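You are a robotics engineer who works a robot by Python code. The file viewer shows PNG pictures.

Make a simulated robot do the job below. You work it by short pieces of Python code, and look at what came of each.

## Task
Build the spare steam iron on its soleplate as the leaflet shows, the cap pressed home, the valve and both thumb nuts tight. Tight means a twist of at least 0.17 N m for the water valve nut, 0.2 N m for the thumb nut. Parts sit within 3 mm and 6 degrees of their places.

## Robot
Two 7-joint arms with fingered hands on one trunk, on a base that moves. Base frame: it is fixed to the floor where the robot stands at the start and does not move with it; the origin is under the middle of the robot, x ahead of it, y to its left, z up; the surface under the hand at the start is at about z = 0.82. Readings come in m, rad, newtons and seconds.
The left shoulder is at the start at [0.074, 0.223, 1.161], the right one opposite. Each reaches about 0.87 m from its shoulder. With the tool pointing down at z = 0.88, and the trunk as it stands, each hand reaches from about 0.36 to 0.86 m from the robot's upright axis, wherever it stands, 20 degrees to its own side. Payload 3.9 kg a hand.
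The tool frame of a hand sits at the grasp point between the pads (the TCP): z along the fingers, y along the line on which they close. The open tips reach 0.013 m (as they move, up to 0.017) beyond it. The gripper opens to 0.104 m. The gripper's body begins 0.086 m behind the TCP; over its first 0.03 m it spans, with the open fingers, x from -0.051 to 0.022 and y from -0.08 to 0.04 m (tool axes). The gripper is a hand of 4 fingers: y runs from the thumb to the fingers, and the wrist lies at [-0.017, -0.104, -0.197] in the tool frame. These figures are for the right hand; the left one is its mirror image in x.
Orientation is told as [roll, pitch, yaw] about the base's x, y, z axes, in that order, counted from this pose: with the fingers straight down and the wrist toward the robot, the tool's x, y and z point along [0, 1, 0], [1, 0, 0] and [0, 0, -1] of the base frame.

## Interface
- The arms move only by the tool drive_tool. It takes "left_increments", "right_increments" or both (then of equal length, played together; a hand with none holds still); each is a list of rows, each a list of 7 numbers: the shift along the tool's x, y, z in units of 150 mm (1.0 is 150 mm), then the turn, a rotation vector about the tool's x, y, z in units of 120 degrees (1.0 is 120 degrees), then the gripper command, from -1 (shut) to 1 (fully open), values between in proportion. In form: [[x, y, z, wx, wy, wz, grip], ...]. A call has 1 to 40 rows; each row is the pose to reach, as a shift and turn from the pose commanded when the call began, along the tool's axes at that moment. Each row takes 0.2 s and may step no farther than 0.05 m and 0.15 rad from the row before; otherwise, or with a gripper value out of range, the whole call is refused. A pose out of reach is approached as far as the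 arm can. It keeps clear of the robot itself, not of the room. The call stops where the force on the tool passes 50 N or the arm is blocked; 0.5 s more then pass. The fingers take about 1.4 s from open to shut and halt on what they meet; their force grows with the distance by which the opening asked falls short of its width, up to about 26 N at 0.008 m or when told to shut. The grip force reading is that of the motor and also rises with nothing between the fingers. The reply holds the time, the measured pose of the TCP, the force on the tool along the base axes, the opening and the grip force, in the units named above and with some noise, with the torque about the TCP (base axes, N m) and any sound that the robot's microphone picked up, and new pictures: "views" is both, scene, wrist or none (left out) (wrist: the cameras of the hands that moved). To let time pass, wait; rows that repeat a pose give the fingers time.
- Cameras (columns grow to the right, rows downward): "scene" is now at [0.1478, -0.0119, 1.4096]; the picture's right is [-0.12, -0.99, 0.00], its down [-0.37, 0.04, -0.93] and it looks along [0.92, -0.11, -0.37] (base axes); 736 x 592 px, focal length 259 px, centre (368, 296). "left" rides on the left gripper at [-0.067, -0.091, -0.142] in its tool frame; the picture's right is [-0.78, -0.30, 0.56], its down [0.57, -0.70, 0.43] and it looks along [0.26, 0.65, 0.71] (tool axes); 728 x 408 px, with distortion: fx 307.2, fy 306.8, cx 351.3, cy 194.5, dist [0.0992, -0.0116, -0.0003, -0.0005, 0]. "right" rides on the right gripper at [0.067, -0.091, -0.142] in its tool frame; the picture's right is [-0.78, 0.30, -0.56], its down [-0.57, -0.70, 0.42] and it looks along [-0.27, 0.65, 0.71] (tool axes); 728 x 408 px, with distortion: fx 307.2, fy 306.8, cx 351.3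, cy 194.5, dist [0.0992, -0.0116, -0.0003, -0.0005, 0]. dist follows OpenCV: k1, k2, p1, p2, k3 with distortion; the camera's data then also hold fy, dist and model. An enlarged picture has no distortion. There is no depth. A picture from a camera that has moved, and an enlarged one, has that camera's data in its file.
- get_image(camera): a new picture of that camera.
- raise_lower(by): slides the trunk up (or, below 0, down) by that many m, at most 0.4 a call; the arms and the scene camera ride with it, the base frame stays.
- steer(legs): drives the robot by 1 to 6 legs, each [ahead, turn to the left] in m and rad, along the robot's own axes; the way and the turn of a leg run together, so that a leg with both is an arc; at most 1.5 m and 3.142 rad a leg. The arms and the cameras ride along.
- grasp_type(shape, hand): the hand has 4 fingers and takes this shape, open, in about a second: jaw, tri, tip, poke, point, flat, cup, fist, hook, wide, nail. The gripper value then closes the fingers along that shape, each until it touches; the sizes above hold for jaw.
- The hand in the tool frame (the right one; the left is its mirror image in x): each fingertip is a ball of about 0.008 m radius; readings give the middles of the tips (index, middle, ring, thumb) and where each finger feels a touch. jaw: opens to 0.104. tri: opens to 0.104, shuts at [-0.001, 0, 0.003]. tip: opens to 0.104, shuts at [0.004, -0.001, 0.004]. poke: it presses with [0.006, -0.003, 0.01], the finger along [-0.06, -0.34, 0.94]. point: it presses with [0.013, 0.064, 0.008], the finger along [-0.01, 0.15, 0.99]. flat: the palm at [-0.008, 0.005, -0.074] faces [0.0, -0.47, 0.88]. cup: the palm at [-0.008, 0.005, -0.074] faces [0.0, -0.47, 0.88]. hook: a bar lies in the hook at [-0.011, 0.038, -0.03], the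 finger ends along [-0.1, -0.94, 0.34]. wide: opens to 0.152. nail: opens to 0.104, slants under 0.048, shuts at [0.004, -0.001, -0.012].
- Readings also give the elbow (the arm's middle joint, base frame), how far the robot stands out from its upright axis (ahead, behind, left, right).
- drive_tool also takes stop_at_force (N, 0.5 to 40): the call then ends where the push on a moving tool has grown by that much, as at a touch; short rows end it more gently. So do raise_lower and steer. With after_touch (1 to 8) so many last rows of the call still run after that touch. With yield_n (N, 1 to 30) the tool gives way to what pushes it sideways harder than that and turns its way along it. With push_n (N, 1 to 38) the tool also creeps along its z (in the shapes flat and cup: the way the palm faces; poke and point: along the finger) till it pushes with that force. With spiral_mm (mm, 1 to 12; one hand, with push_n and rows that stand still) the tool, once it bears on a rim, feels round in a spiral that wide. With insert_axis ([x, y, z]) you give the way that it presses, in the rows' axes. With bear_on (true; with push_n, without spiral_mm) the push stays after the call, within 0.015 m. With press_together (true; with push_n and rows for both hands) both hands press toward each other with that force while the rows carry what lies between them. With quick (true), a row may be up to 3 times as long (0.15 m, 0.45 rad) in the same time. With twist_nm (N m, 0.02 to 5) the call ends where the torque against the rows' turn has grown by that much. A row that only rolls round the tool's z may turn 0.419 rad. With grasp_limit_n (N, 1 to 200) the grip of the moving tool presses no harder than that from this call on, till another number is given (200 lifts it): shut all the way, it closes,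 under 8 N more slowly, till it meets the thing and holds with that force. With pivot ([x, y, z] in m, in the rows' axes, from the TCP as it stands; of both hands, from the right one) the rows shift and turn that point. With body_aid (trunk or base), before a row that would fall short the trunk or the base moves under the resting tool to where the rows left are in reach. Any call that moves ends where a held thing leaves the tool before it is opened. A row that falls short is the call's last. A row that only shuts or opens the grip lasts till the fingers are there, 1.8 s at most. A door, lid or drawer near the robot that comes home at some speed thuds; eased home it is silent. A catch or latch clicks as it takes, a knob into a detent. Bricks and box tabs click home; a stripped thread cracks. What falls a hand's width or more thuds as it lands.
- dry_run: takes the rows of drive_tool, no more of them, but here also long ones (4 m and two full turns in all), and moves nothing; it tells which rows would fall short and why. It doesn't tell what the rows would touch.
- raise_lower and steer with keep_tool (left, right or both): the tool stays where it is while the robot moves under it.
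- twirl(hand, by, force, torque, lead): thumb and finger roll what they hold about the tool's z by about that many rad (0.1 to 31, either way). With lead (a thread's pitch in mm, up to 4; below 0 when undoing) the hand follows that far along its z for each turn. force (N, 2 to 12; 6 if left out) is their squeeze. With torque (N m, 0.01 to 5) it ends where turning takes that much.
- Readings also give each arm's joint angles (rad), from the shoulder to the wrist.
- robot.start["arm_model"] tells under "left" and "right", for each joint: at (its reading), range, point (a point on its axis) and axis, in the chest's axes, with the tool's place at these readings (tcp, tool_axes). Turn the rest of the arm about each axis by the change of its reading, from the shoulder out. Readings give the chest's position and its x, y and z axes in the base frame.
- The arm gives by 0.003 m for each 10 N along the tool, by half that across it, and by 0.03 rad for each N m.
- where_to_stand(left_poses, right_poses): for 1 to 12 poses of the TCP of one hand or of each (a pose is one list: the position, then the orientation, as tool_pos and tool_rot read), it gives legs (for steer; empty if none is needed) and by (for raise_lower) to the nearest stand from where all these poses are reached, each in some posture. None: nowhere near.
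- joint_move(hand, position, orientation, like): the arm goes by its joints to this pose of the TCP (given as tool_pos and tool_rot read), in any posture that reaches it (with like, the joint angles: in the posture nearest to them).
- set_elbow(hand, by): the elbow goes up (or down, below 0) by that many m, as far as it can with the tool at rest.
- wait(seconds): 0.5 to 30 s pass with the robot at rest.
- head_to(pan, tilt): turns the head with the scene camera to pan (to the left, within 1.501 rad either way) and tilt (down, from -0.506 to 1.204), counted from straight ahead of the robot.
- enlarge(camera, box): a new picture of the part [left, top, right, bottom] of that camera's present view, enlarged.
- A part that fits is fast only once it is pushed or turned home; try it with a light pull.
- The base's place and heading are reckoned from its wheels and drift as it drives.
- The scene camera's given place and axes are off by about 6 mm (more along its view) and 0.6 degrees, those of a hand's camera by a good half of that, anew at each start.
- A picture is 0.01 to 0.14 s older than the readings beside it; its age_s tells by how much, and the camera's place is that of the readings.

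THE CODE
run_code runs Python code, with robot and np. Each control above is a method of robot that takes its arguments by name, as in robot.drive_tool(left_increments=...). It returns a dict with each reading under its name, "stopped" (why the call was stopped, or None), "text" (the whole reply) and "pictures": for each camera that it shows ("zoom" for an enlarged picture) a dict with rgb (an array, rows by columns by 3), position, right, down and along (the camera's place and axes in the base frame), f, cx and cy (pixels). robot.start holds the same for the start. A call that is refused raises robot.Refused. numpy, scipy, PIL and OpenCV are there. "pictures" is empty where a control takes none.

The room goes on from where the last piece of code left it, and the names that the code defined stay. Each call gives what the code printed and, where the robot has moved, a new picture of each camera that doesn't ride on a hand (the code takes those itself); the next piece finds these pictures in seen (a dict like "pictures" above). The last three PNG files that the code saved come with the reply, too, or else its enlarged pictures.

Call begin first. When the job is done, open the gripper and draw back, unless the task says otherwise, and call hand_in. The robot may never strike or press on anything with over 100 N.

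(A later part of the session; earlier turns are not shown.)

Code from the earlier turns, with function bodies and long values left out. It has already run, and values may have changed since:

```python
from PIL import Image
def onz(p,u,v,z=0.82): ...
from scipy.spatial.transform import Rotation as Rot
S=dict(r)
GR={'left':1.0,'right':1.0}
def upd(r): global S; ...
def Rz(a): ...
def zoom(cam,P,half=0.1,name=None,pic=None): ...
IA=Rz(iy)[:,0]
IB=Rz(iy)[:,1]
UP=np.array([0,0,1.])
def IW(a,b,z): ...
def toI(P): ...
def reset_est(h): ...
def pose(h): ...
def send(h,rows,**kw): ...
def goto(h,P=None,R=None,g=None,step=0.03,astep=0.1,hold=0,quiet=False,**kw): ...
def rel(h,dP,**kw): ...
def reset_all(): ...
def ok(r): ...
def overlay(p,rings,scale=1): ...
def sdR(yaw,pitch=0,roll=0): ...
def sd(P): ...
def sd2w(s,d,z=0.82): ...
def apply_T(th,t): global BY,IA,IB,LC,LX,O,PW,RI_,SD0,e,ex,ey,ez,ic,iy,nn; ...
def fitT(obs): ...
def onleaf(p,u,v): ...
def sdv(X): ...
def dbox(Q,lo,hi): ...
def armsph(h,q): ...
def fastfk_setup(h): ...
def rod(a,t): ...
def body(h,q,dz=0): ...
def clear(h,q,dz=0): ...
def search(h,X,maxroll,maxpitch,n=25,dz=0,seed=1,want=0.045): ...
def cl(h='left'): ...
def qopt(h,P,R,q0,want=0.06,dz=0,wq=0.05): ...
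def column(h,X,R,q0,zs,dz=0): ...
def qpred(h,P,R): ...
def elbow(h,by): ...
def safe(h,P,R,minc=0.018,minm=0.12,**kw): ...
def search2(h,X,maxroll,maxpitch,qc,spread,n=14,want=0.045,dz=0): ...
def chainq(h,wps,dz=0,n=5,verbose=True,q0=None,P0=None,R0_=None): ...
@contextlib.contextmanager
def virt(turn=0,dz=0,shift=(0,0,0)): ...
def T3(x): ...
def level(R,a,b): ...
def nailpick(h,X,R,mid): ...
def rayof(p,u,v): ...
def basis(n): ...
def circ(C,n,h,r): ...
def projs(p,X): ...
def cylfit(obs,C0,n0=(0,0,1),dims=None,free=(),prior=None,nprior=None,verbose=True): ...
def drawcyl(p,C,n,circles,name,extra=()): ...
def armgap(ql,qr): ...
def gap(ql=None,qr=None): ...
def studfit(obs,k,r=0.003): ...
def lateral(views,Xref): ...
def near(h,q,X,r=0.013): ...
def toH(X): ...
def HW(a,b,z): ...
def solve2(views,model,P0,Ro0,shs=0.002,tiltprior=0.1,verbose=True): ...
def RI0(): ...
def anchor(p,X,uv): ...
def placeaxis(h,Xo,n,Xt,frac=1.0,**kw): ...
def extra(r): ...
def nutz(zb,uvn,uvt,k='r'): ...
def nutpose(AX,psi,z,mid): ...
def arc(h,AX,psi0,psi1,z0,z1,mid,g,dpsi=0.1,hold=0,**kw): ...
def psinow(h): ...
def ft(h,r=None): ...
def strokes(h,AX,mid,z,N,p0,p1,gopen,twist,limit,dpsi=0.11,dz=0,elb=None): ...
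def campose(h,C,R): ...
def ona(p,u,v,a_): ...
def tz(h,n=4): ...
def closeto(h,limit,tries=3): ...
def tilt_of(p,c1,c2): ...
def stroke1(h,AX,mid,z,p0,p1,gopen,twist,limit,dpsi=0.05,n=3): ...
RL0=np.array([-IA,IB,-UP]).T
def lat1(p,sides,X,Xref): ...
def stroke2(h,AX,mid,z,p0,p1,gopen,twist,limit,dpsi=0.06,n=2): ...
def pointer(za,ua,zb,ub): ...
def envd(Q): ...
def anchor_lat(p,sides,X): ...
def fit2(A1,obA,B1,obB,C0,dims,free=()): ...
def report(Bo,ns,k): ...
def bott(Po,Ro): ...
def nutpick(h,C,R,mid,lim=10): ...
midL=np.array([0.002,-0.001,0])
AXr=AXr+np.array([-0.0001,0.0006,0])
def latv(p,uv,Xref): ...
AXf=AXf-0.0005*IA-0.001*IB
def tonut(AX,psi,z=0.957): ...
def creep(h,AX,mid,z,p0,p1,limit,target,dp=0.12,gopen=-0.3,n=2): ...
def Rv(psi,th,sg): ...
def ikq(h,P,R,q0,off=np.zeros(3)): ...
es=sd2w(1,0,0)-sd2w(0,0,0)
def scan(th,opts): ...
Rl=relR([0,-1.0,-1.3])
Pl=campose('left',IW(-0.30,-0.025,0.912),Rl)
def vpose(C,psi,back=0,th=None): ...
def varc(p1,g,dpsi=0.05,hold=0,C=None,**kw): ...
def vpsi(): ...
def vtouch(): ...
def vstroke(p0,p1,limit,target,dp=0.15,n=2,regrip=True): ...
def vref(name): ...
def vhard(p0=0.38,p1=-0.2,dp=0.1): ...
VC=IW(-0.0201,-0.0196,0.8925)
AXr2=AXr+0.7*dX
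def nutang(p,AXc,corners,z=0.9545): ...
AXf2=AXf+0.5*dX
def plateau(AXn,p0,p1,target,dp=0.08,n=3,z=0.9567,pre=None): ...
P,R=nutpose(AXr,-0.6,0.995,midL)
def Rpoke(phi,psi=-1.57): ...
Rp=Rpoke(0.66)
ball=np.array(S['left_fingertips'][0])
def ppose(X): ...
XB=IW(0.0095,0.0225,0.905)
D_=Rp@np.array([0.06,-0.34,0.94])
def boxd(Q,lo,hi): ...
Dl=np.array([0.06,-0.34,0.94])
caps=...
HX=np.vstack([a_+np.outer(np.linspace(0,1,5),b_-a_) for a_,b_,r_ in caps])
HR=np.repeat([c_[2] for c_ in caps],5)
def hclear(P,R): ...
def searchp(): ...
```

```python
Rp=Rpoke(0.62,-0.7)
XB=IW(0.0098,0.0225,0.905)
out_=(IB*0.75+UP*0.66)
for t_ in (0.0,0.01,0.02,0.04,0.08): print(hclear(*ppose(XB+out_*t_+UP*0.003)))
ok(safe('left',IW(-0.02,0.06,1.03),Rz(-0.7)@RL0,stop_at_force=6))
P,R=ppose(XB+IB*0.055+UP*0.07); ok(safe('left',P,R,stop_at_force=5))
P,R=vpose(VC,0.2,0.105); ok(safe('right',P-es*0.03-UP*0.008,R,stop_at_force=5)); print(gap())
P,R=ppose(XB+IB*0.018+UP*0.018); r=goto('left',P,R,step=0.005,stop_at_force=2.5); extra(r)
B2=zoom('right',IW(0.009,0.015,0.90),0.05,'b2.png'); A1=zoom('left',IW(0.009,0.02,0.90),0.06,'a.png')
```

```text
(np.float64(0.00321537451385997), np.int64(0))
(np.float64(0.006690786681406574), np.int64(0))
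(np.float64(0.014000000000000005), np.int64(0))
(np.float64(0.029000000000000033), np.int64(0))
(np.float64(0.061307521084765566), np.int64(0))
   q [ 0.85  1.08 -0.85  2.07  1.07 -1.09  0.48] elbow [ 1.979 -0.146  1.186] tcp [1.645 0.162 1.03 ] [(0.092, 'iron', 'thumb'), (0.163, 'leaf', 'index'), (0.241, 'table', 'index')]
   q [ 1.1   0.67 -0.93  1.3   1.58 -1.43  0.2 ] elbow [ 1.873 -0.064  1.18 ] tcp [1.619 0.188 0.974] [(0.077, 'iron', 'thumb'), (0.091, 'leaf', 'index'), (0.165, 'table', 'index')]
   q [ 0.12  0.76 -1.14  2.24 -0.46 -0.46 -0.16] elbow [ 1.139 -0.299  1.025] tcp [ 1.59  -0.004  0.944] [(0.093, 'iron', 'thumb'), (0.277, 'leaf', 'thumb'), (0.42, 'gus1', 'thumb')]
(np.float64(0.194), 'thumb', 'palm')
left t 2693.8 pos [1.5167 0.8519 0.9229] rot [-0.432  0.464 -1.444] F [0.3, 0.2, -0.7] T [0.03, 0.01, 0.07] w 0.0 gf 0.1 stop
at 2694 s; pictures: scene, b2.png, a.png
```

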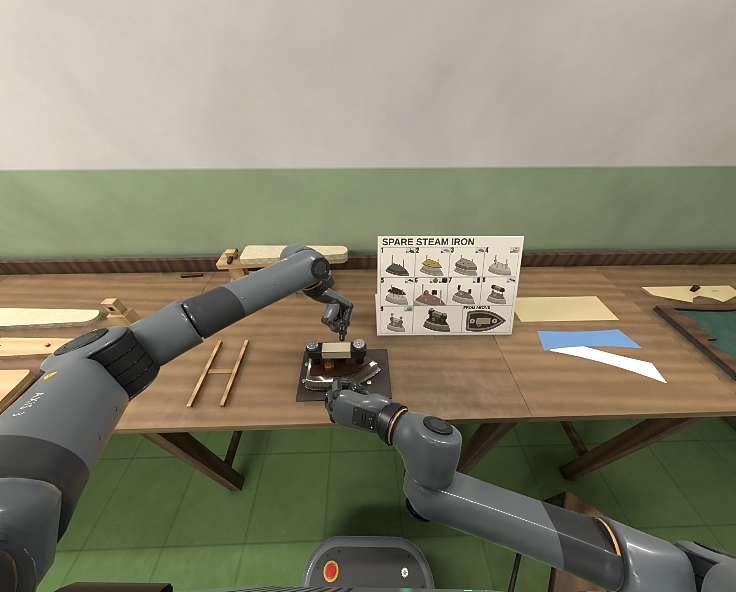

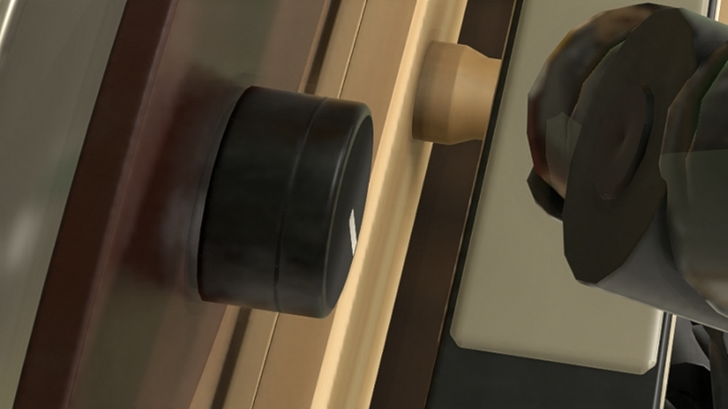

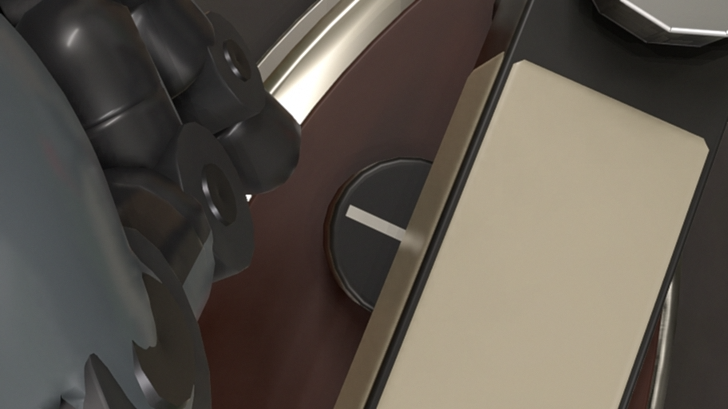

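```python
X1=onz(A1,404,235.5,0.8975); X2=onz(A1,348,211,0.8975); dv=X2-X1; print('pointer',np.degrees(np.arctan2(-dv@IA,dv@IB)),toI(X2))
H1=onz(A1,512,64,0.943); H2=onz(A1,381,405,0.943); dh=H1-H2; print('handle',np.degrees(np.arctan2(dh@IB,dh@IA)),toI(H1))
XB=IW(toI(X2)[0],toI(X2)[1]-0.0005,0.905)
P,R=ppose(XB+IB*0.006+UP*0.006); r=goto('left',P,R,step=0.003,stop_at_force=2); extra(r)
if not r['stopped']:
    P,R=ppose(XB+UP*0.004); r=goto('left',P,R,step=0.002,stop_at_force=2); extra(r)
B2=zoom('right',IW(0.009,0.015,0.90),0.05,'b2.png'); A1=zoom('left',IW(0.009,0.02,0.90),0.06,'a.png')
```

```text
pointer 0.8882995061159398 [0.0086421 0.0237762 0.8975   ]
handle 0.18722876080974715 [0.03338317 0.01469475 0.943     ]
left t 2695.4 pos [1.5095 0.8596 0.9099] rot [-0.43   0.461 -1.444] F [0.4, 0.0, -0.4] T [0.02, 0.03, 0.01] w 0.0 gf 0.2 stop 

left t 2696.7 pos [1.5058 0.8627 0.9093] rot [-0.433  0.46  -1.443] F [0.1, 0.2, 0.5] T [0.0, 0.0, -0.01] w 0.0 gf 0.1 stop
at 2697 s; pictures: scene, b2.png, a.png
```

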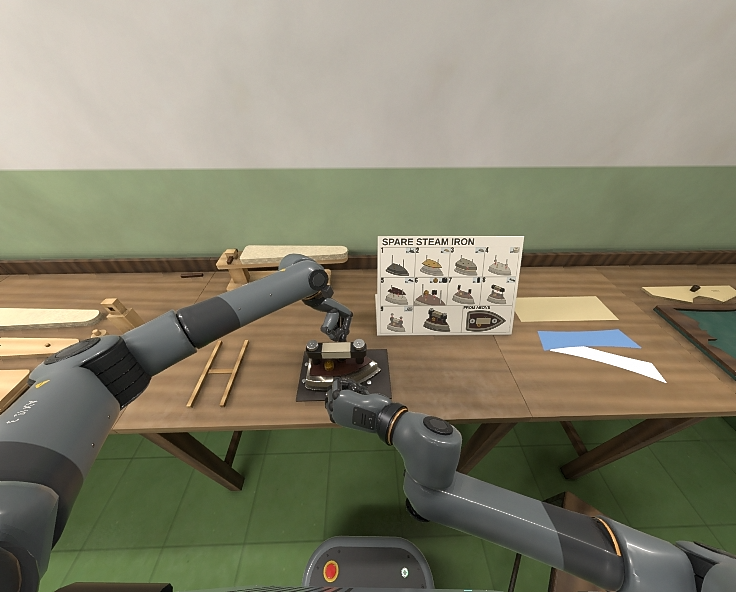

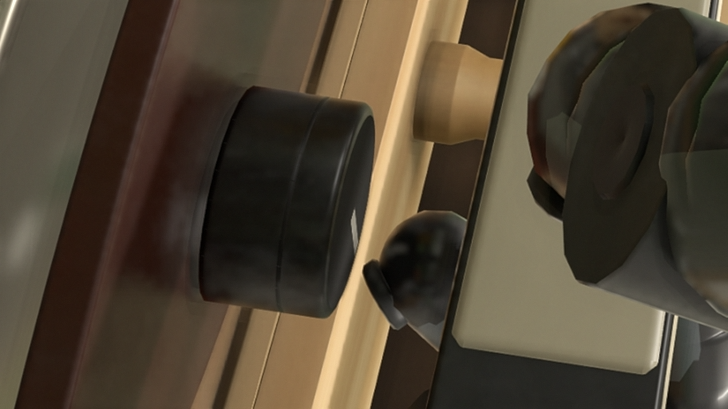

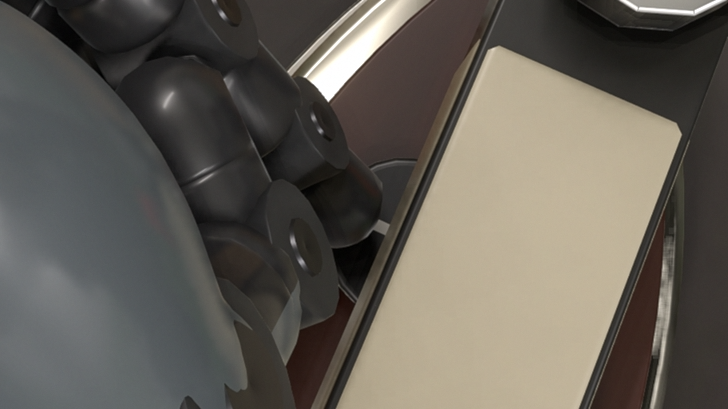

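```python
XB=XB-IA*0.002-IB*0.0025
P,R=ppose(XB+UP*0.003); r=goto('left',P,R,step=0.002,stop_at_force=2); extra(r)
P,R=ppose(XB-UP*0.006); r=goto('left',P,R,step=0.001,stop_at_force=2.5); extra(r)
def ltouch():
    P,R=pose('left')
    print([None if t is None else (toI(P+R@np.array(t))*1e3).round(1) for t in (S.get('left_touch') or [])])
ltouch()
B2=zoom('right',IW(0.009,0.015,0.90),0.05,'b2.png')
for k in range(4):
    r=rel('left',[0,0,-0.0013],step=0.002,hold=2,quiet=True); print(r['left_tool_pos'],r['left_mean force'],[l for l in r['text'].split('\n') if 'heard' in l]); ltouch()
    if r['left_mean force'][2]>7: break
B3=zoom('right',IW(0.009,0.015,0.90),0.05,'b3.png')
```

```text
left t 2698.1 pos [1.5029 0.8666 0.9078] rot [-0.433  0.463 -1.446] F [0.4, 0.4, 0.5] T [-0.01, 0.0, 0.01] w 0.0 gf 0.0 stop stopped in row 2 (left hand): the force on the tool changed by as much as was asked; the c
   > left_touch: [[-0.002, 0.0028, 0.0114], -, -, -]
stopped in row 2 (left hand): the force on the tool changed by as much as was asked; the commanded pose now lies on the row's line, as far along as the tool got
left t 2699.1 pos [1.5031 0.8665 0.9081] rot [-0.433  0.463 -1.446] F [0.1, 1.5, 1.7] T [0.05, 0.01, 0.01] w 0.0 gf 0.0 stop stopped in row 2 (left hand): the force on the tool changed by as much as was asked; the c
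   > left_touch: [[-0.0016, 0.0031, 0.0112], -, -, -]
stopped in row 2 (left hand): the force on the tool changed by as much as was asked; the commanded pose now lies on the row's line, as far along as the tool got
[array([  5.5,  22.1, 898.2]), None, None, None]
[1.5038, 0.8667, 0.9058] [-0.14, -0.9, 2.98] []
[array([  4.8,  21.4, 898.7]), None, None, None]
[1.5048, 0.8666, 0.9048] [-0.1, -0.54, 1.5] []
[]
[1.5046, 0.8664, 0.9052] [0.05, 0.19, 3.85] []
[array([  2.6,  21.3, 897.1]), None, None, None]
[1.5049, 0.8684, 0.9063] [-0.41, 3.43, 8.31] []
[array([  4.2,  20.5, 895.2]), None, None, None]
at 2703 s; pictures: scene, b2.png, b3.png
```

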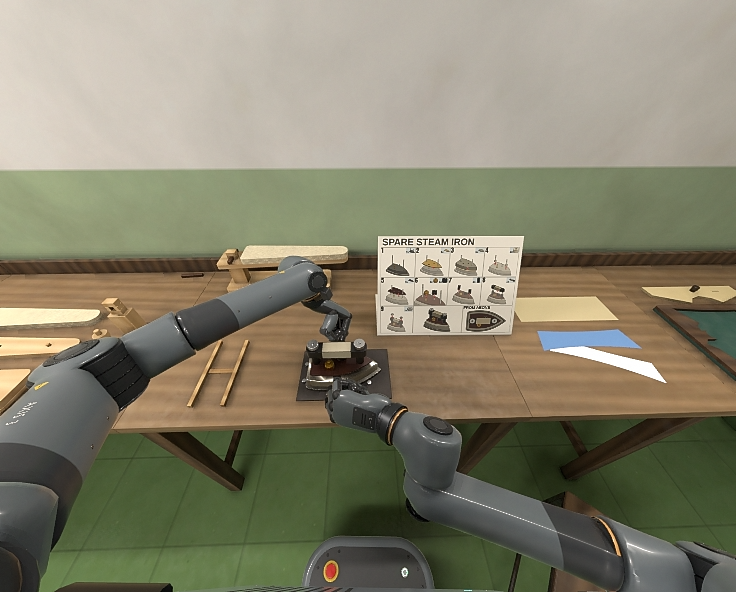

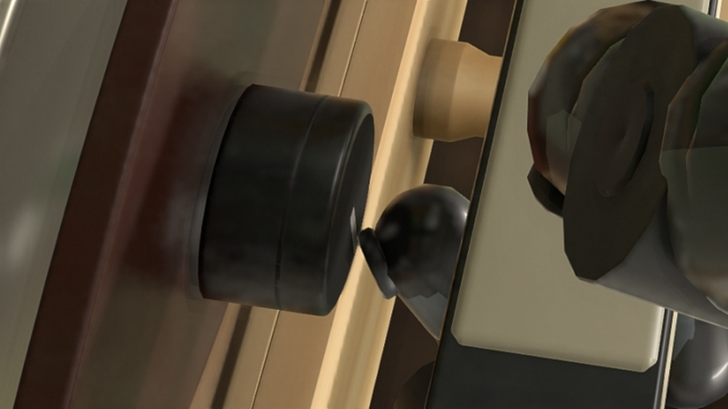

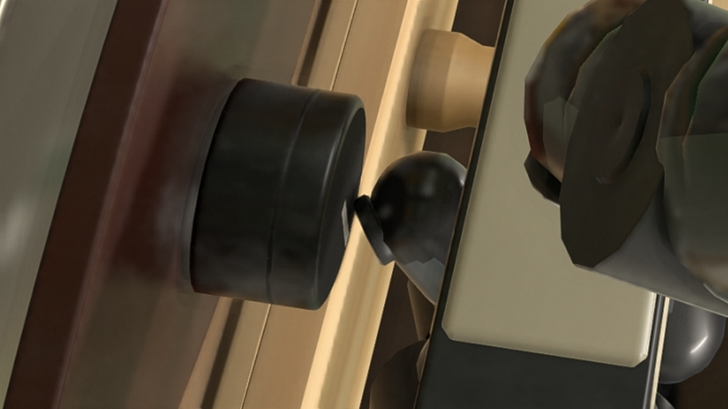

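```python
P,R=ppose(XB+UP*0.004+IB*0.001); r=goto('left',P,R,step=0.003); extra(r)
P,R=ppose(XB+UP*0.008+IB*0.010); r=goto('left',P,R,step=0.003,stop_at_force=3); extra(r)
P,R=ppose(IW(0.0098,0.0225,0.905)+IB*0.018+UP*0.018); r=goto('left',P,R,step=0.004,stop_at_force=3,hold=2); extra(r)
B2=zoom('right',IW(0.009,0.015,0.90),0.05,'b2.png'); A1=zoom('left',IW(0.009,0.02,0.90),0.06,'a.png')
```

```text
left t 2703.6 pos [1.5037 0.8663 0.9081] rot [-0.426  0.456 -1.435] F [0.3, 2.0, 3.4] T [0.01, 0.03, -0.02] w 0.0 gf 0.0 stop 
   > left_touch: [[-0.0024, 0.0051, 0.0106], -, -, -]

left t 2704.8 pos [1.5125 0.8601 0.9114] rot [-0.426  0.456 -1.434] F [0.5, 0.3, -0.9] T [0.01, 0.01, 0.02] w 0.0 gf 0.0 stop 

left t 2706.2 pos [1.5187 0.8504 0.9226] rot [-0.432  0.461 -1.439] F [-0.2, -0.1, -0.8] T [-0.01, -0.02, 0.02] w 0.0 gf 0.1 stop 
   > left_mean force: [-0.1, -0.03, -0.52]
at 2706 s; pictures: scene, b2.png, a.png
```

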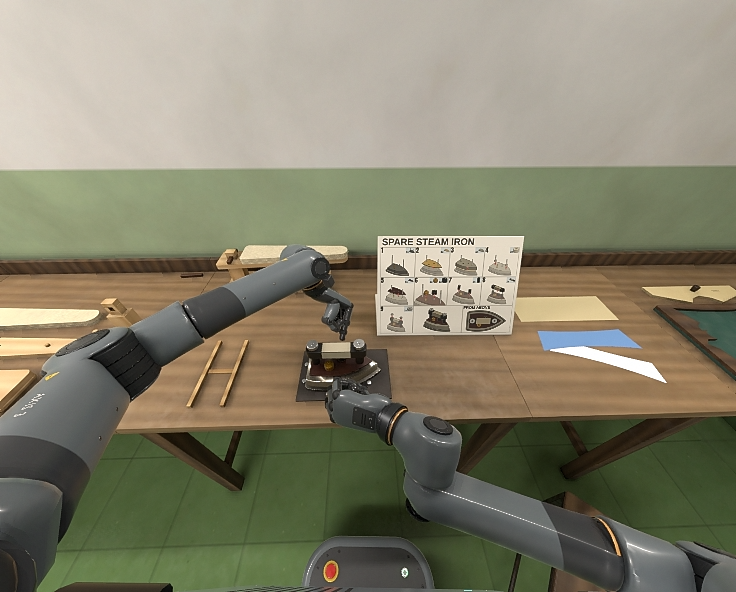

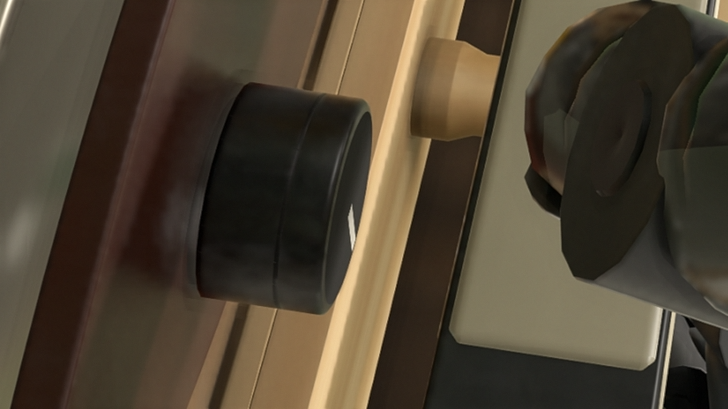

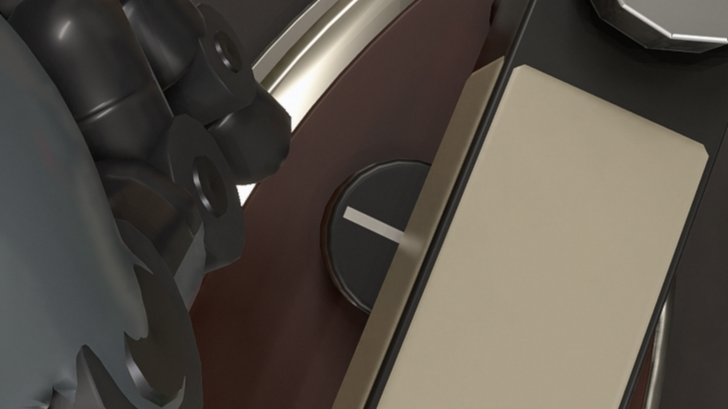

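```python
P,R=ppose(IW(0.0098,0.0225,0.905)+IB*0.055+UP*0.07); r=goto('left',P,R,step=0.008,stop_at_force=4); extra(r)
ok(safe('left',IW(-0.04,0.07,1.04),Rz(-0.7)@RL0,stop_at_force=6))
ok(safe('left',sd2w(1.82,0.16,1.0),Rl,stop_at_force=6))
ok(safe('left',Pl,Rl,stop_at_force=6))
P,R=vpose(VC,0.2,0.07); ok(safe('right',P,R,stop_at_force=4))
P,R=vpose(VC,0.2,0.028); r=goto('right',P,R,step=0.005,stop_at_force=2.5,hold=1); extra(r)
B1=zoom('right',VC,0.05,'b.png'); drawcyl(B1,np.r_[VC[:2],0.893],UP,[(0.005,0.0115),(-0.008,0.0115),(0.015,0.003)],'b.png')
A1=zoom('left',VC+[0,0,0.005],0.04,'a.png'); drawcyl(A1,np.r_[VC[:2],0.893],UP,[(0.005,0.0115),(-0.008,0.0115),(0.015,0.003)],'a.png')
```

```text
left t 2709.4 pos [1.5472 0.8304 0.9748] rot [-0.432  0.461 -1.439] F [-0.2, 0.4, 0.1] T [-0.01, -0.01, -0.01] w 0.0 gf 0.1 stop 

   q [ 0.86  1.14 -0.83  2.06  1.13 -1.06  0.43] elbow [ 1.988 -0.155  1.195] tcp [1.665 0.171 1.04 ] [(0.102, 'iron', 'thumb'), (0.173, 'leaf', 'index'), (0.251, 'table', 'index')]
   q [ 0.35  0.86 -0.05  1.2   2.48 -1.44 -1.53] elbow [ 1.972 -0.222  1.083] tcp [1.82  0.161 0.999] [(0.15, 'iron', 'index'), (0.163, 'table', 'thumb'), (0.277, 'board', 'palm')]
   q [ 0.44  0.68 -0.13  0.96  2.37 -1.47 -1.71] elbow [ 1.931 -0.191  1.06 ] tcp [1.776 0.175 0.912] [(0.076, 'table', 'thumb'), (0.088, 'iron', 'index'), (0.25, 'board', 'palm')]
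   q [ 0.23  0.63 -1.17  2.11 -0.41 -0.5  -0.17] elbow [ 1.175 -0.263  1.009] tcp [1.627 0.024 0.934] [(0.07, 'iron', 'thumb'), (0.127, 'table', 'thumb'), (0.253, 'leaf', 'thumb')]
right t 2729.1 pos [1.4566 0.9227 0.9124] rot [-1.02  -0.183  1.018] F [-0.1, 0.1, -0.2] T [0.0, -0.01, 0.0] w 0.0316 gf 0.0 stop
at 2729 s; pictures: scene, b.png, a.png
```

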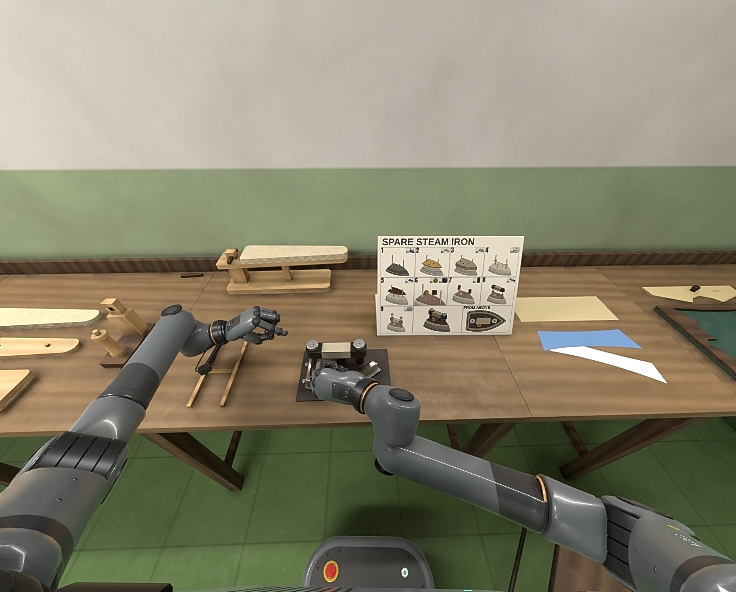

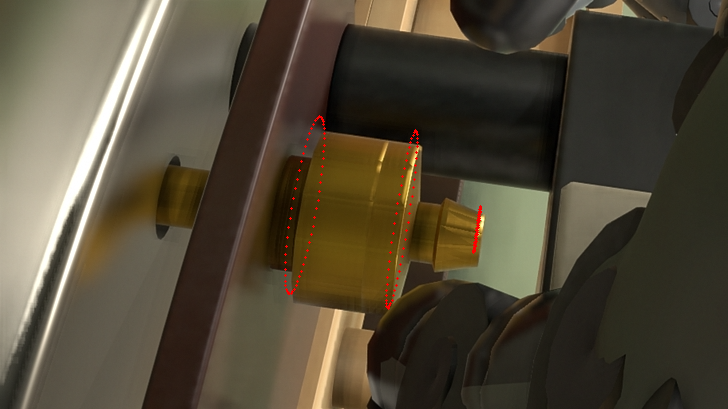

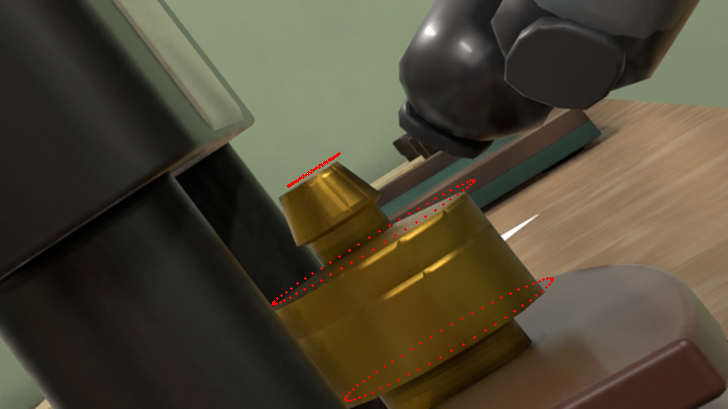

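```python
VC=IW(-0.0194,-0.0183,0.8922)
P,R=vpose(VC,0.2,0.012); r=goto('right',P,R,step=0.003,stop_at_force=2.0); ok(r)
P,R=vpose(VC,0.2,0.0); r=goto('right',P,R,step=0.002,stop_at_force=2.0); ok(r)
V0=vref('v0.png'); vtouch()
vhard(0.38,-0.22,0.1)
r=varc(vpsi()+0.1,-1,0.05)
V1=vref('v1.png')
```

```text
right t 2730.7 pos [1.4703 0.9168 0.9034] rot [-1.02  -0.183  1.018] F [0.7, 0.1, -0.6] T [0.03, -0.01, 0.02] w 0.0316 gf 0.1 stop 
right t 2732.2 pos [1.4785 0.9107 0.8974] rot [-1.02  -0.183  1.018] F [1.3, -0.8, -1.2] T [-0.02, 0.01, 0.01] w 0.0316 gf 0.0 stop 

closed w 0.0167 gf 26.0 T [-0.02  0.03 -0.01] F [-4.6  2.2 -0. ]
psi 0.28 Tz 0.150 Txy [0.02 0.03] F(a,b,z) [ 2.9 -7.1 -0. ] w 0.0160 gf 25.6 []    touch idx [-11.6  -2.1   1. ]   touch thumb [10.1  3.5  2.2]
psi 0.18 Tz 0.143 Txy [0.08 0.04] F(a,b,z) [-1.9 -6.8 -0.3] w 0.0163 gf 25.9 []    touch idx [-11.2  -2.    0.7]   touch thumb [11.5  2.   3.4]
psi 0.08 Tz 0.136 Txy [0.04 0.  ] F(a,b,z) [-2.7 -4.5  0.1] w 0.0162 gf 26.0 []    touch idx [-11.5  -2.2   0.2]   touch thumb [11.5  0.7  1.9]
psi -0.02 Tz 0.149 Txy [ 0.08 -0.04] F(a,b,z) [-2.5 -5.3 -0.1] w 0.0163 gf 25.6 []    touch idx [-11.5  -0.7   0.7]   touch thumb [10.8  0.2  2.2]
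psi -0.12 Tz 0.190 Txy [ 0.1  -0.06] F(a,b,z) [-2.6 -3.4 -0.2] w 0.0165 gf 26.2 []    touch idx [-10.6  -0.   -0.7]   touch thumb [10.4 -1.2  2. ]
psi -0.22 Tz 0.220 Txy [ 0.14 -0.12] F(a,b,z) [-3.3 -3.6 -1.2] w 0.0163 gf 25.7 []    touch idx [-10.9   2.1  -0.3]   touch thumb [11.3 -2.9  3.4]
at 2761 s; pictures: scene, v0.png, v1.png
```

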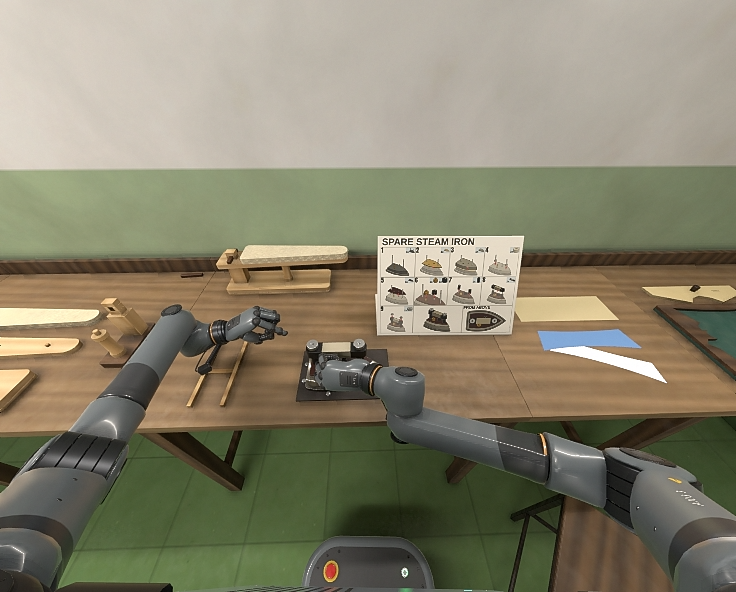

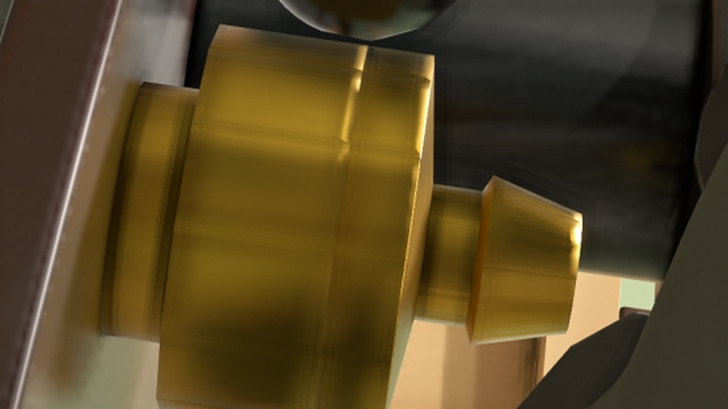

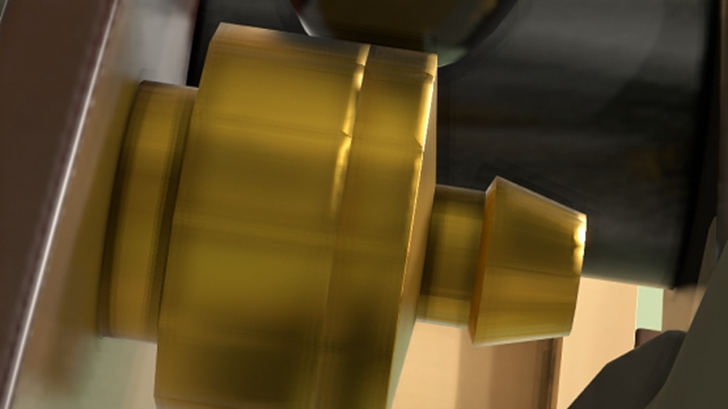

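```python
def strip():
    p=zoom('right',np.r_[VC[:2],0.8945],0.026,'tmp.png'); im=p['rgb']
    return im[:,290:470]
VC=IW(-0.0196,-0.0186,0.8922)
r=closeto('right',26,4); varc(0.34,-1,0.04); varc(0.39,-1,0.05,hold=2)
ims=[strip()]; p=0.39
for k in range(7):
    p-=0.085; r=varc(p,-1,0.04,hold=1); hd_=[l for l in r['text'].split('\n') if 'heard' in l]
    T1,F1=tz('right',3); Tm=(T1[2]*3+r['right_torque'][2])/4+np.cross(pose('right')[0]-VC,F1)[2]
    print('psi %.2f Tz %.3f'%(p,Tm),'Txy',T1[:2].round(2),'F',np.array([F1@IA,F1@IB,F1[2]]).round(1),'w %.4f'%S['right_grip_width'],hd_,end=''); vtouch()
    ims.append(strip())
    if Tm>0.28 or hd_ or np.linalg.norm(F1)>11: break
r=varc(vpsi()+0.1,-1,0.05)
V2=vref('v2.png')
Image.fromarray(np.hstack(ims)).save('strip.png')
```

```text
psi 0.30 Tz -0.001 Txy [ 0.05 -0.04] F [0.2 5.2 0.1] w 0.0164 []   touch idx [-12.5  -0.2   2.3]   touch thumb [8.2 6.7 5.6]
psi 0.22 Tz 0.091 Txy [ 0.   -0.04] F [ 1.2 11.7  0.4] w 0.0154 []   touch idx [-12.2  -2.5   0.1]   touch thumb [9.5 2.1 3.4]
at 2774 s; pictures: scene, tmp.png, v2.png, strip.png
```

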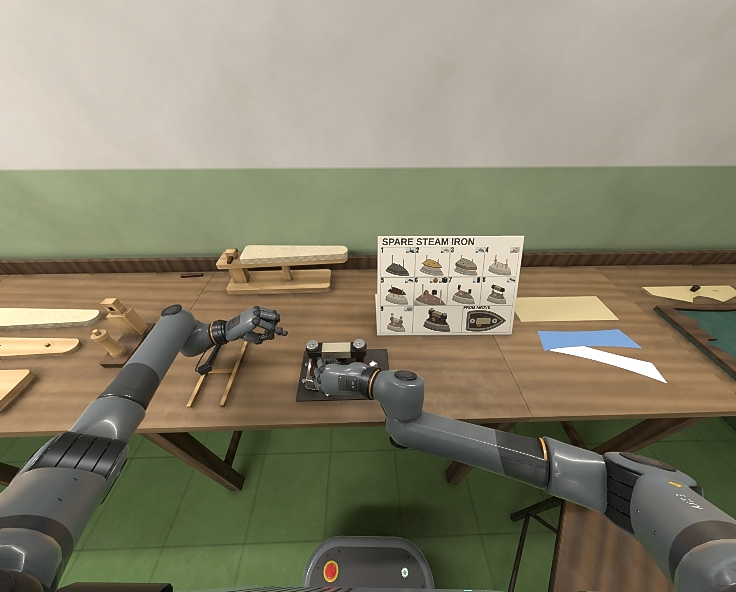

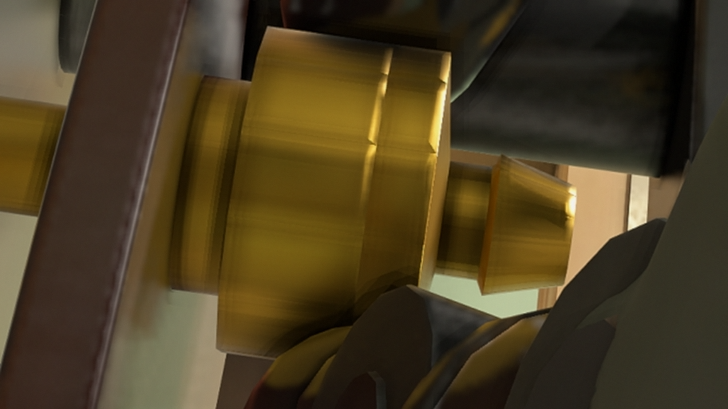

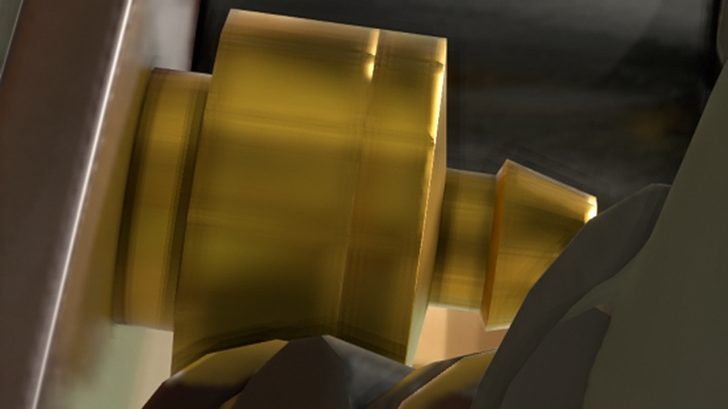

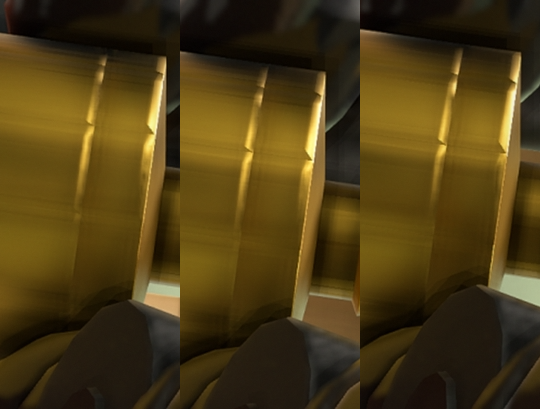

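```python
T1,F1=tz('right',2); print(T1,F1,S['right_fingertips'],S['right_grip_width']); vtouch()
print(toI(np.array(S['right_tool_pos'])),toI(vpose(VC,0.38)[0]),toI(pose('right')[0]))
A1=zoom('left',IW(-0.0198,-0.0199,0.8928)-IB*0.01,0.075,'a.png'); B1=zoom('right',VC,0.05,'b.png')
```

```text
[ 0.    -0.005 -0.025] [-0.025  0.19  -0.3  ] [[0.0091, 0.0208, 0.0044], [-0.0109, -0.0043, -0.046], [-0.0294, -0.0065, -0.0529], [-0.0004, -0.0238, 0.0031]] 0.0293

[-0.02103069 -0.02638801  0.8971    ] [-0.019383   -0.01918888  0.89795379] [-0.02097102 -0.02646826  0.8971    ]
at 2775 s; pictures: scene, a.png, b.png
```

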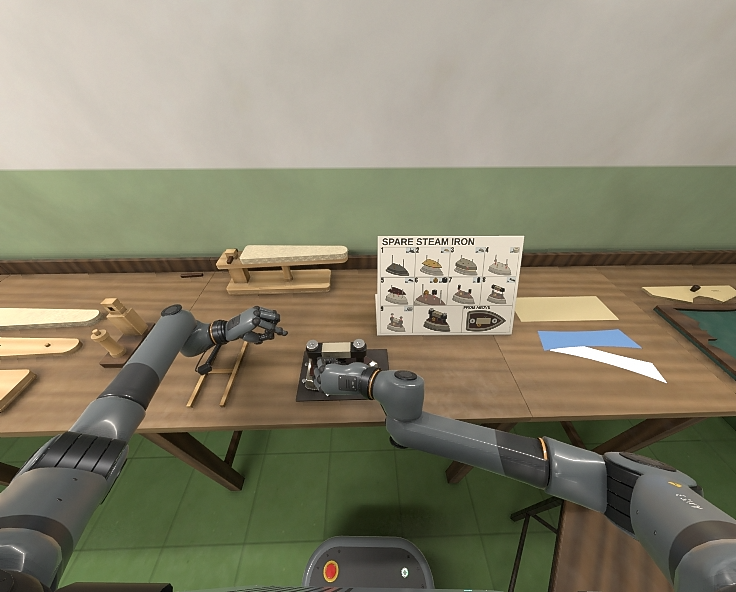

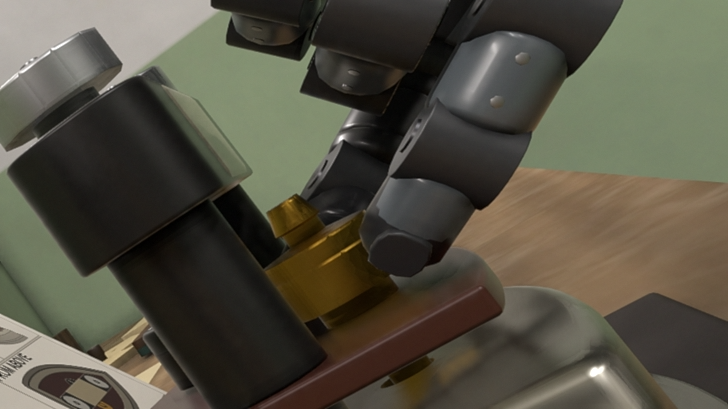

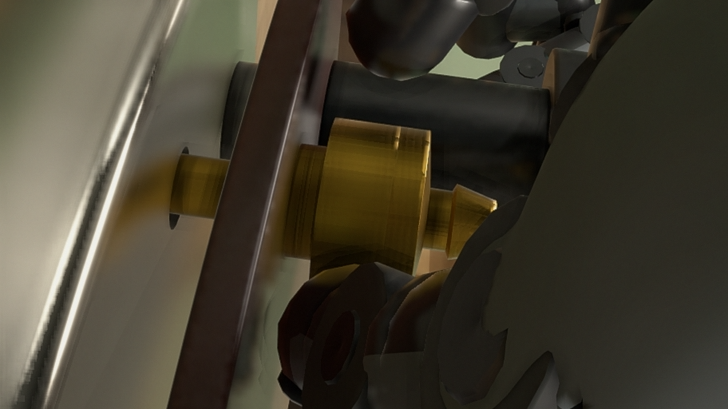

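```python
def varc_ff(p0,p1,g=-1,dpsi=0.04,hold=1,**kw):
    P0,R0_=vpose(VC,p0); n=max(1,int(np.ceil(abs(p1-p0)/dpsi))); rows=[]
    for t in list(np.linspace(0,1,n+1)[1:])+[1]*hold:
        P,R=vpose(VC,p0+(p1-p0)*t)
        rows.append(list(R0_.T@(P-P0)/0.15)+list(Rot.from_matrix(R0_.T@R).as_rotvec()/np.radians(120))+[g])
    GR['right']=g
    return send('right',rows,**kw)
def vcheck(name='strip.png',p0=0.38,N=7,dp=0.085):
    P,R=vpose(VC,p0); ok(goto('right',P,R,step=0.002,stop_at_force=3,hold=1,quiet=True))
    print('at',(toI(np.array(S['right_tool_pos']))-toI(P)).round(4)); vtouch()
    r=closeto('right',26,4); T1,F1=tz('right',1); print('closed w %.4f gf %.1f Tz %.2f'%(S['right_grip_width'],S['right_finger_force'],T1[2]),np.array([F1@IA,F1@IB,F1[2]]).round(1))
    ims=[strip()]; p=p0
    for k in range(N):
        r=varc_ff(p,p-dp); p-=dp; hd_=[l for l in r['text'].split('\n') if 'heard' in l]
        T1,F1=tz('right',3); Tm=(T1[2]*3+r['right_torque'][2])/4+np.cross(pose('right')[0]-VC,F1)[2]
        print('psi %.2f Tz %.3f'%(p,Tm),'Txy',T1[:2].round(2),'F',np.array([F1@IA,F1@IB,F1[2]]).round(1),'w %.4f'%S['right_grip_width'],hd_,end=''); vtouch()
        ims.append(strip())
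        if Tm>0.28 or hd_ or np.linalg.norm(F1)>10: break
    varc_ff(p,p+0.08); p+=0.08
    send('right',[[0,0,0,0,0,0,-0.45]]); GR['right']=-0.45
    tz('right',2); reset_est('right')
    Image.fromarray(np.hstack(ims)).save(name)
VC=IW(-0.0196,-0.0188,0.8922)
vcheck()
V2=vref('v2.png')
```

```text
at [0.0003 0.0017 0.0011]
   touch thumb [20.4 19.9  2.2]
closed w 0.0173 gf 25.8 Tz 0.02 [ 0.5 -0.1 -0. ]
psi 0.29 Tz -0.020 Txy [ 0.05 -0.03] F [-0.5  2.5 -0. ] w 0.0169 []   touch idx [-12.3  -4.    0.2]   touch thumb [9.9 4.3 2.6]
psi 0.21 Tz 0.100 Txy [ 0.04 -0.05] F [-1.3  3.7 -0.3] w 0.0168 []   touch idx [-10.9  -2.5   0.1]   touch thumb [9.9 2.2 2.3]
psi 0.12 Tz 0.091 Txy [-0.04  0.01] F [-1.8  2.9 -0.3] w 0.0163 []   touch idx [-11.1  -0.4   0.2]   touch thumb [10.   2.9  1.2]
psi 0.04 Tz 0.160 Txy [-0.03  0.01] F [-2.3  2.2  0. ] w 0.0162 []   touch idx [-11.9   0.3   0.1]   touch thumb [10.   2.8  1.4]
psi -0.05 Tz 0.161 Txy [ 0.07 -0.04] F [-0.7  3.4  0.3] w 0.0163 []   touch idx [-10.5   1.1  -0.9]   touch thumb [10.7  1.   2.9]
psi -0.13 Tz 0.230 Txy [ 0.07 -0.05] F [-1.4  3.4 -0. ] w 0.0163 []   touch idx [-11.4   3.4  -1.1]   touch thumb [10.9 -0.4  2.3]
psi -0.22 Tz 0.183 Txy [ 0.05 -0.02] F [ 0.4  0.8 -0.1] w 0.0179 []   touch idx [-11.2   4.2  -0.9]   touch thumb [ 9.8 -0.   0.9]
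at 2804 s; pictures: scene, tmp.png, strip.png, v2.png
```

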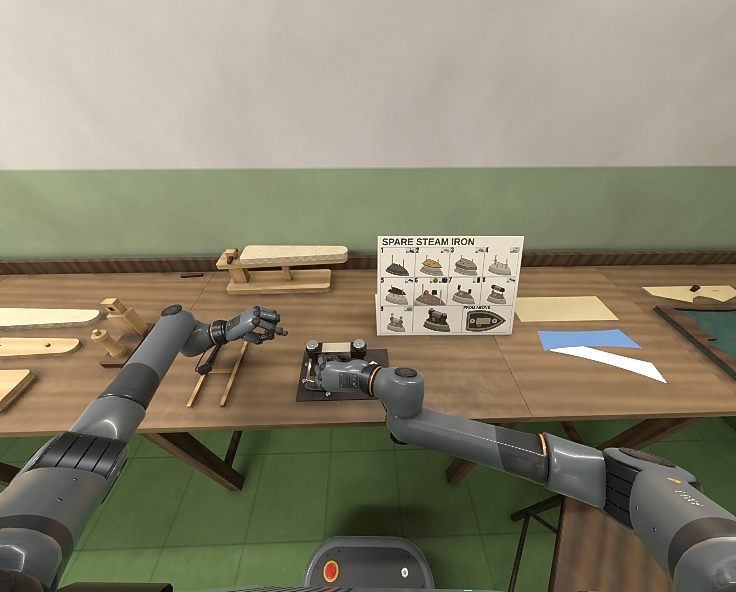

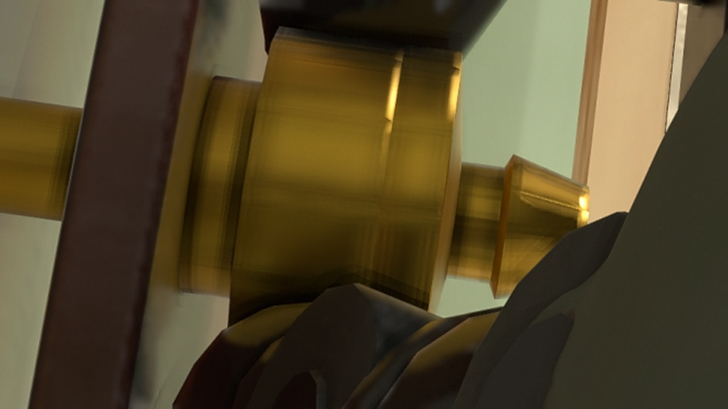

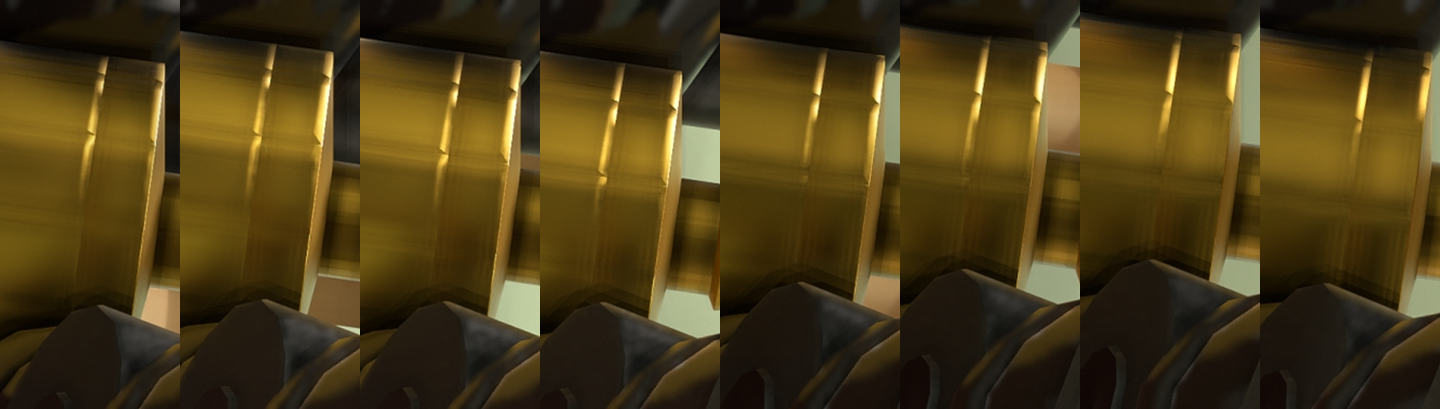

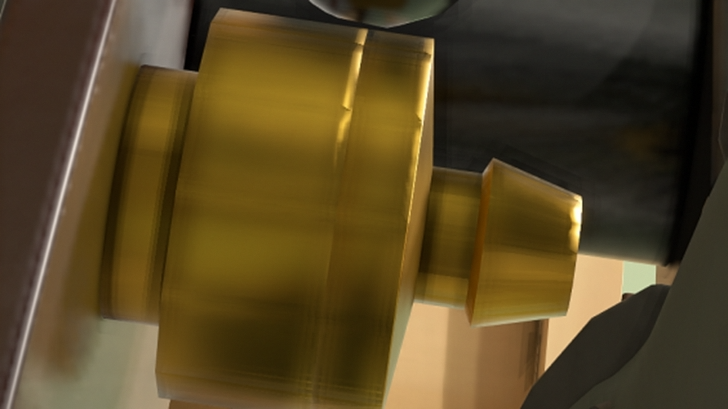

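```python
r=varc(0.2,-0.45,0.05,stop_at_force=3); extra(r)
r=send('right',[[0,0,0,0,0,0,-0.38]]); GR['right']=-0.38; extra(r)
P,R=vpose(VC,0.2,0.03); r=goto('right',P,R,step=0.004,stop_at_force=3); extra(r)
VC0=IW(-0.0201,-0.0196,0.8925)
P,R=vpose(VC0,0.2,0.075); r=goto('right',P,R,step=0.008,stop_at_force=3); extra(r)
P,R=vpose(VC0,0.2,0.105); ok(safe('right',P-es*0.03-UP*0.008,R,stop_at_force=5,hold=2))
B2=zoom('right',IW(0.009,0.015,0.90),0.05,'b2.png')
A0=zoom('left',IW(-0.02,0,0.895),0.10,'a0.png')
ok(safe('left',sd2w(1.82,0.16,1.0),Rl,stop_at_force=6))
ok(safe('left',IW(-0.04,0.07,1.04),Rz(-0.7)@RL0,stop_at_force=6))
P,R=ppose(IW(0.0098,0.0225,0.905)+IB*0.055+UP*0.07); ok(safe('left',P,R,stop_at_force=5))
P,R=ppose(IW(0.0098,0.0225,0.905)+IB*0.024+UP*0.024); r=goto('left',P,R,step=0.005,stop_at_force=2.5,hold=2); extra(r)
A1=zoom('left',IW(0.009,0.02,0.90),0.06,'a.png')
```

```text
right t 2807.5 pos [1.4552 0.9227 0.9139] rot [-1.015 -0.185  1.024] F [-0.6, 0.0, -0.3] T [0.02, 0.0, 0.02] w 0.0324 gf 0.0 stop 

right t 2809.7 pos [1.4184 0.9409 0.9385] rot [-1.021 -0.185  1.024] F [-0.5, 0.7, 0.8] T [-0.01, -0.03, 0.0] w 0.0324 gf 0.1 stop 

   q [ 0.14  0.79 -1.16  2.25 -0.48 -0.46 -0.11] elbow [ 1.132 -0.293  1.028] tcp [ 1.59  -0.006  0.944] [(0.095, 'iron', 'thumb'), (0.279, 'leaf', 'thumb'), (0.421, 'gus1', 'thumb')]
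   q [ 0.34  0.86 -0.04  1.21  2.47 -1.43 -1.52] elbow [ 1.973 -0.224  1.078] tcp [1.82 0.16 1.  ] [(0.148, 'iron', 'index'), (0.164, 'table', 'thumb'), (0.277, 'board', 'palm')]
   q [ 0.92  1.18 -0.91  2.07  1.16 -1.02  0.46] elbow [ 1.991 -0.151  1.21 ] tcp [1.664 0.171 1.04 ] [(0.102, 'iron', 'thumb'), (0.171, 'leaf', 'index'), (0.25, 'table', 'index')]
   q [ 1.14  0.72 -1.01  1.32  1.65 -1.38  0.21] elbow [ 1.877 -0.066  1.192] tcp [1.619 0.187 0.974] [(0.076, 'iron', 'thumb'), (0.093, 'leaf', 'index'), (0.166, 'table', 'index')]
left t 2830.2 pos [1.5226 0.8484 0.9275] rot [-0.437  0.457 -1.447] F [0.3, 0.7, 0.2] T [-0.02, -0.03, 0.0] w 0.0 gf 0.0 stop 
   > left_mean force: [0.03, 0.17, 0.17]
at 2830 s; pictures: scene, b2.png, a0.png, a.png
```

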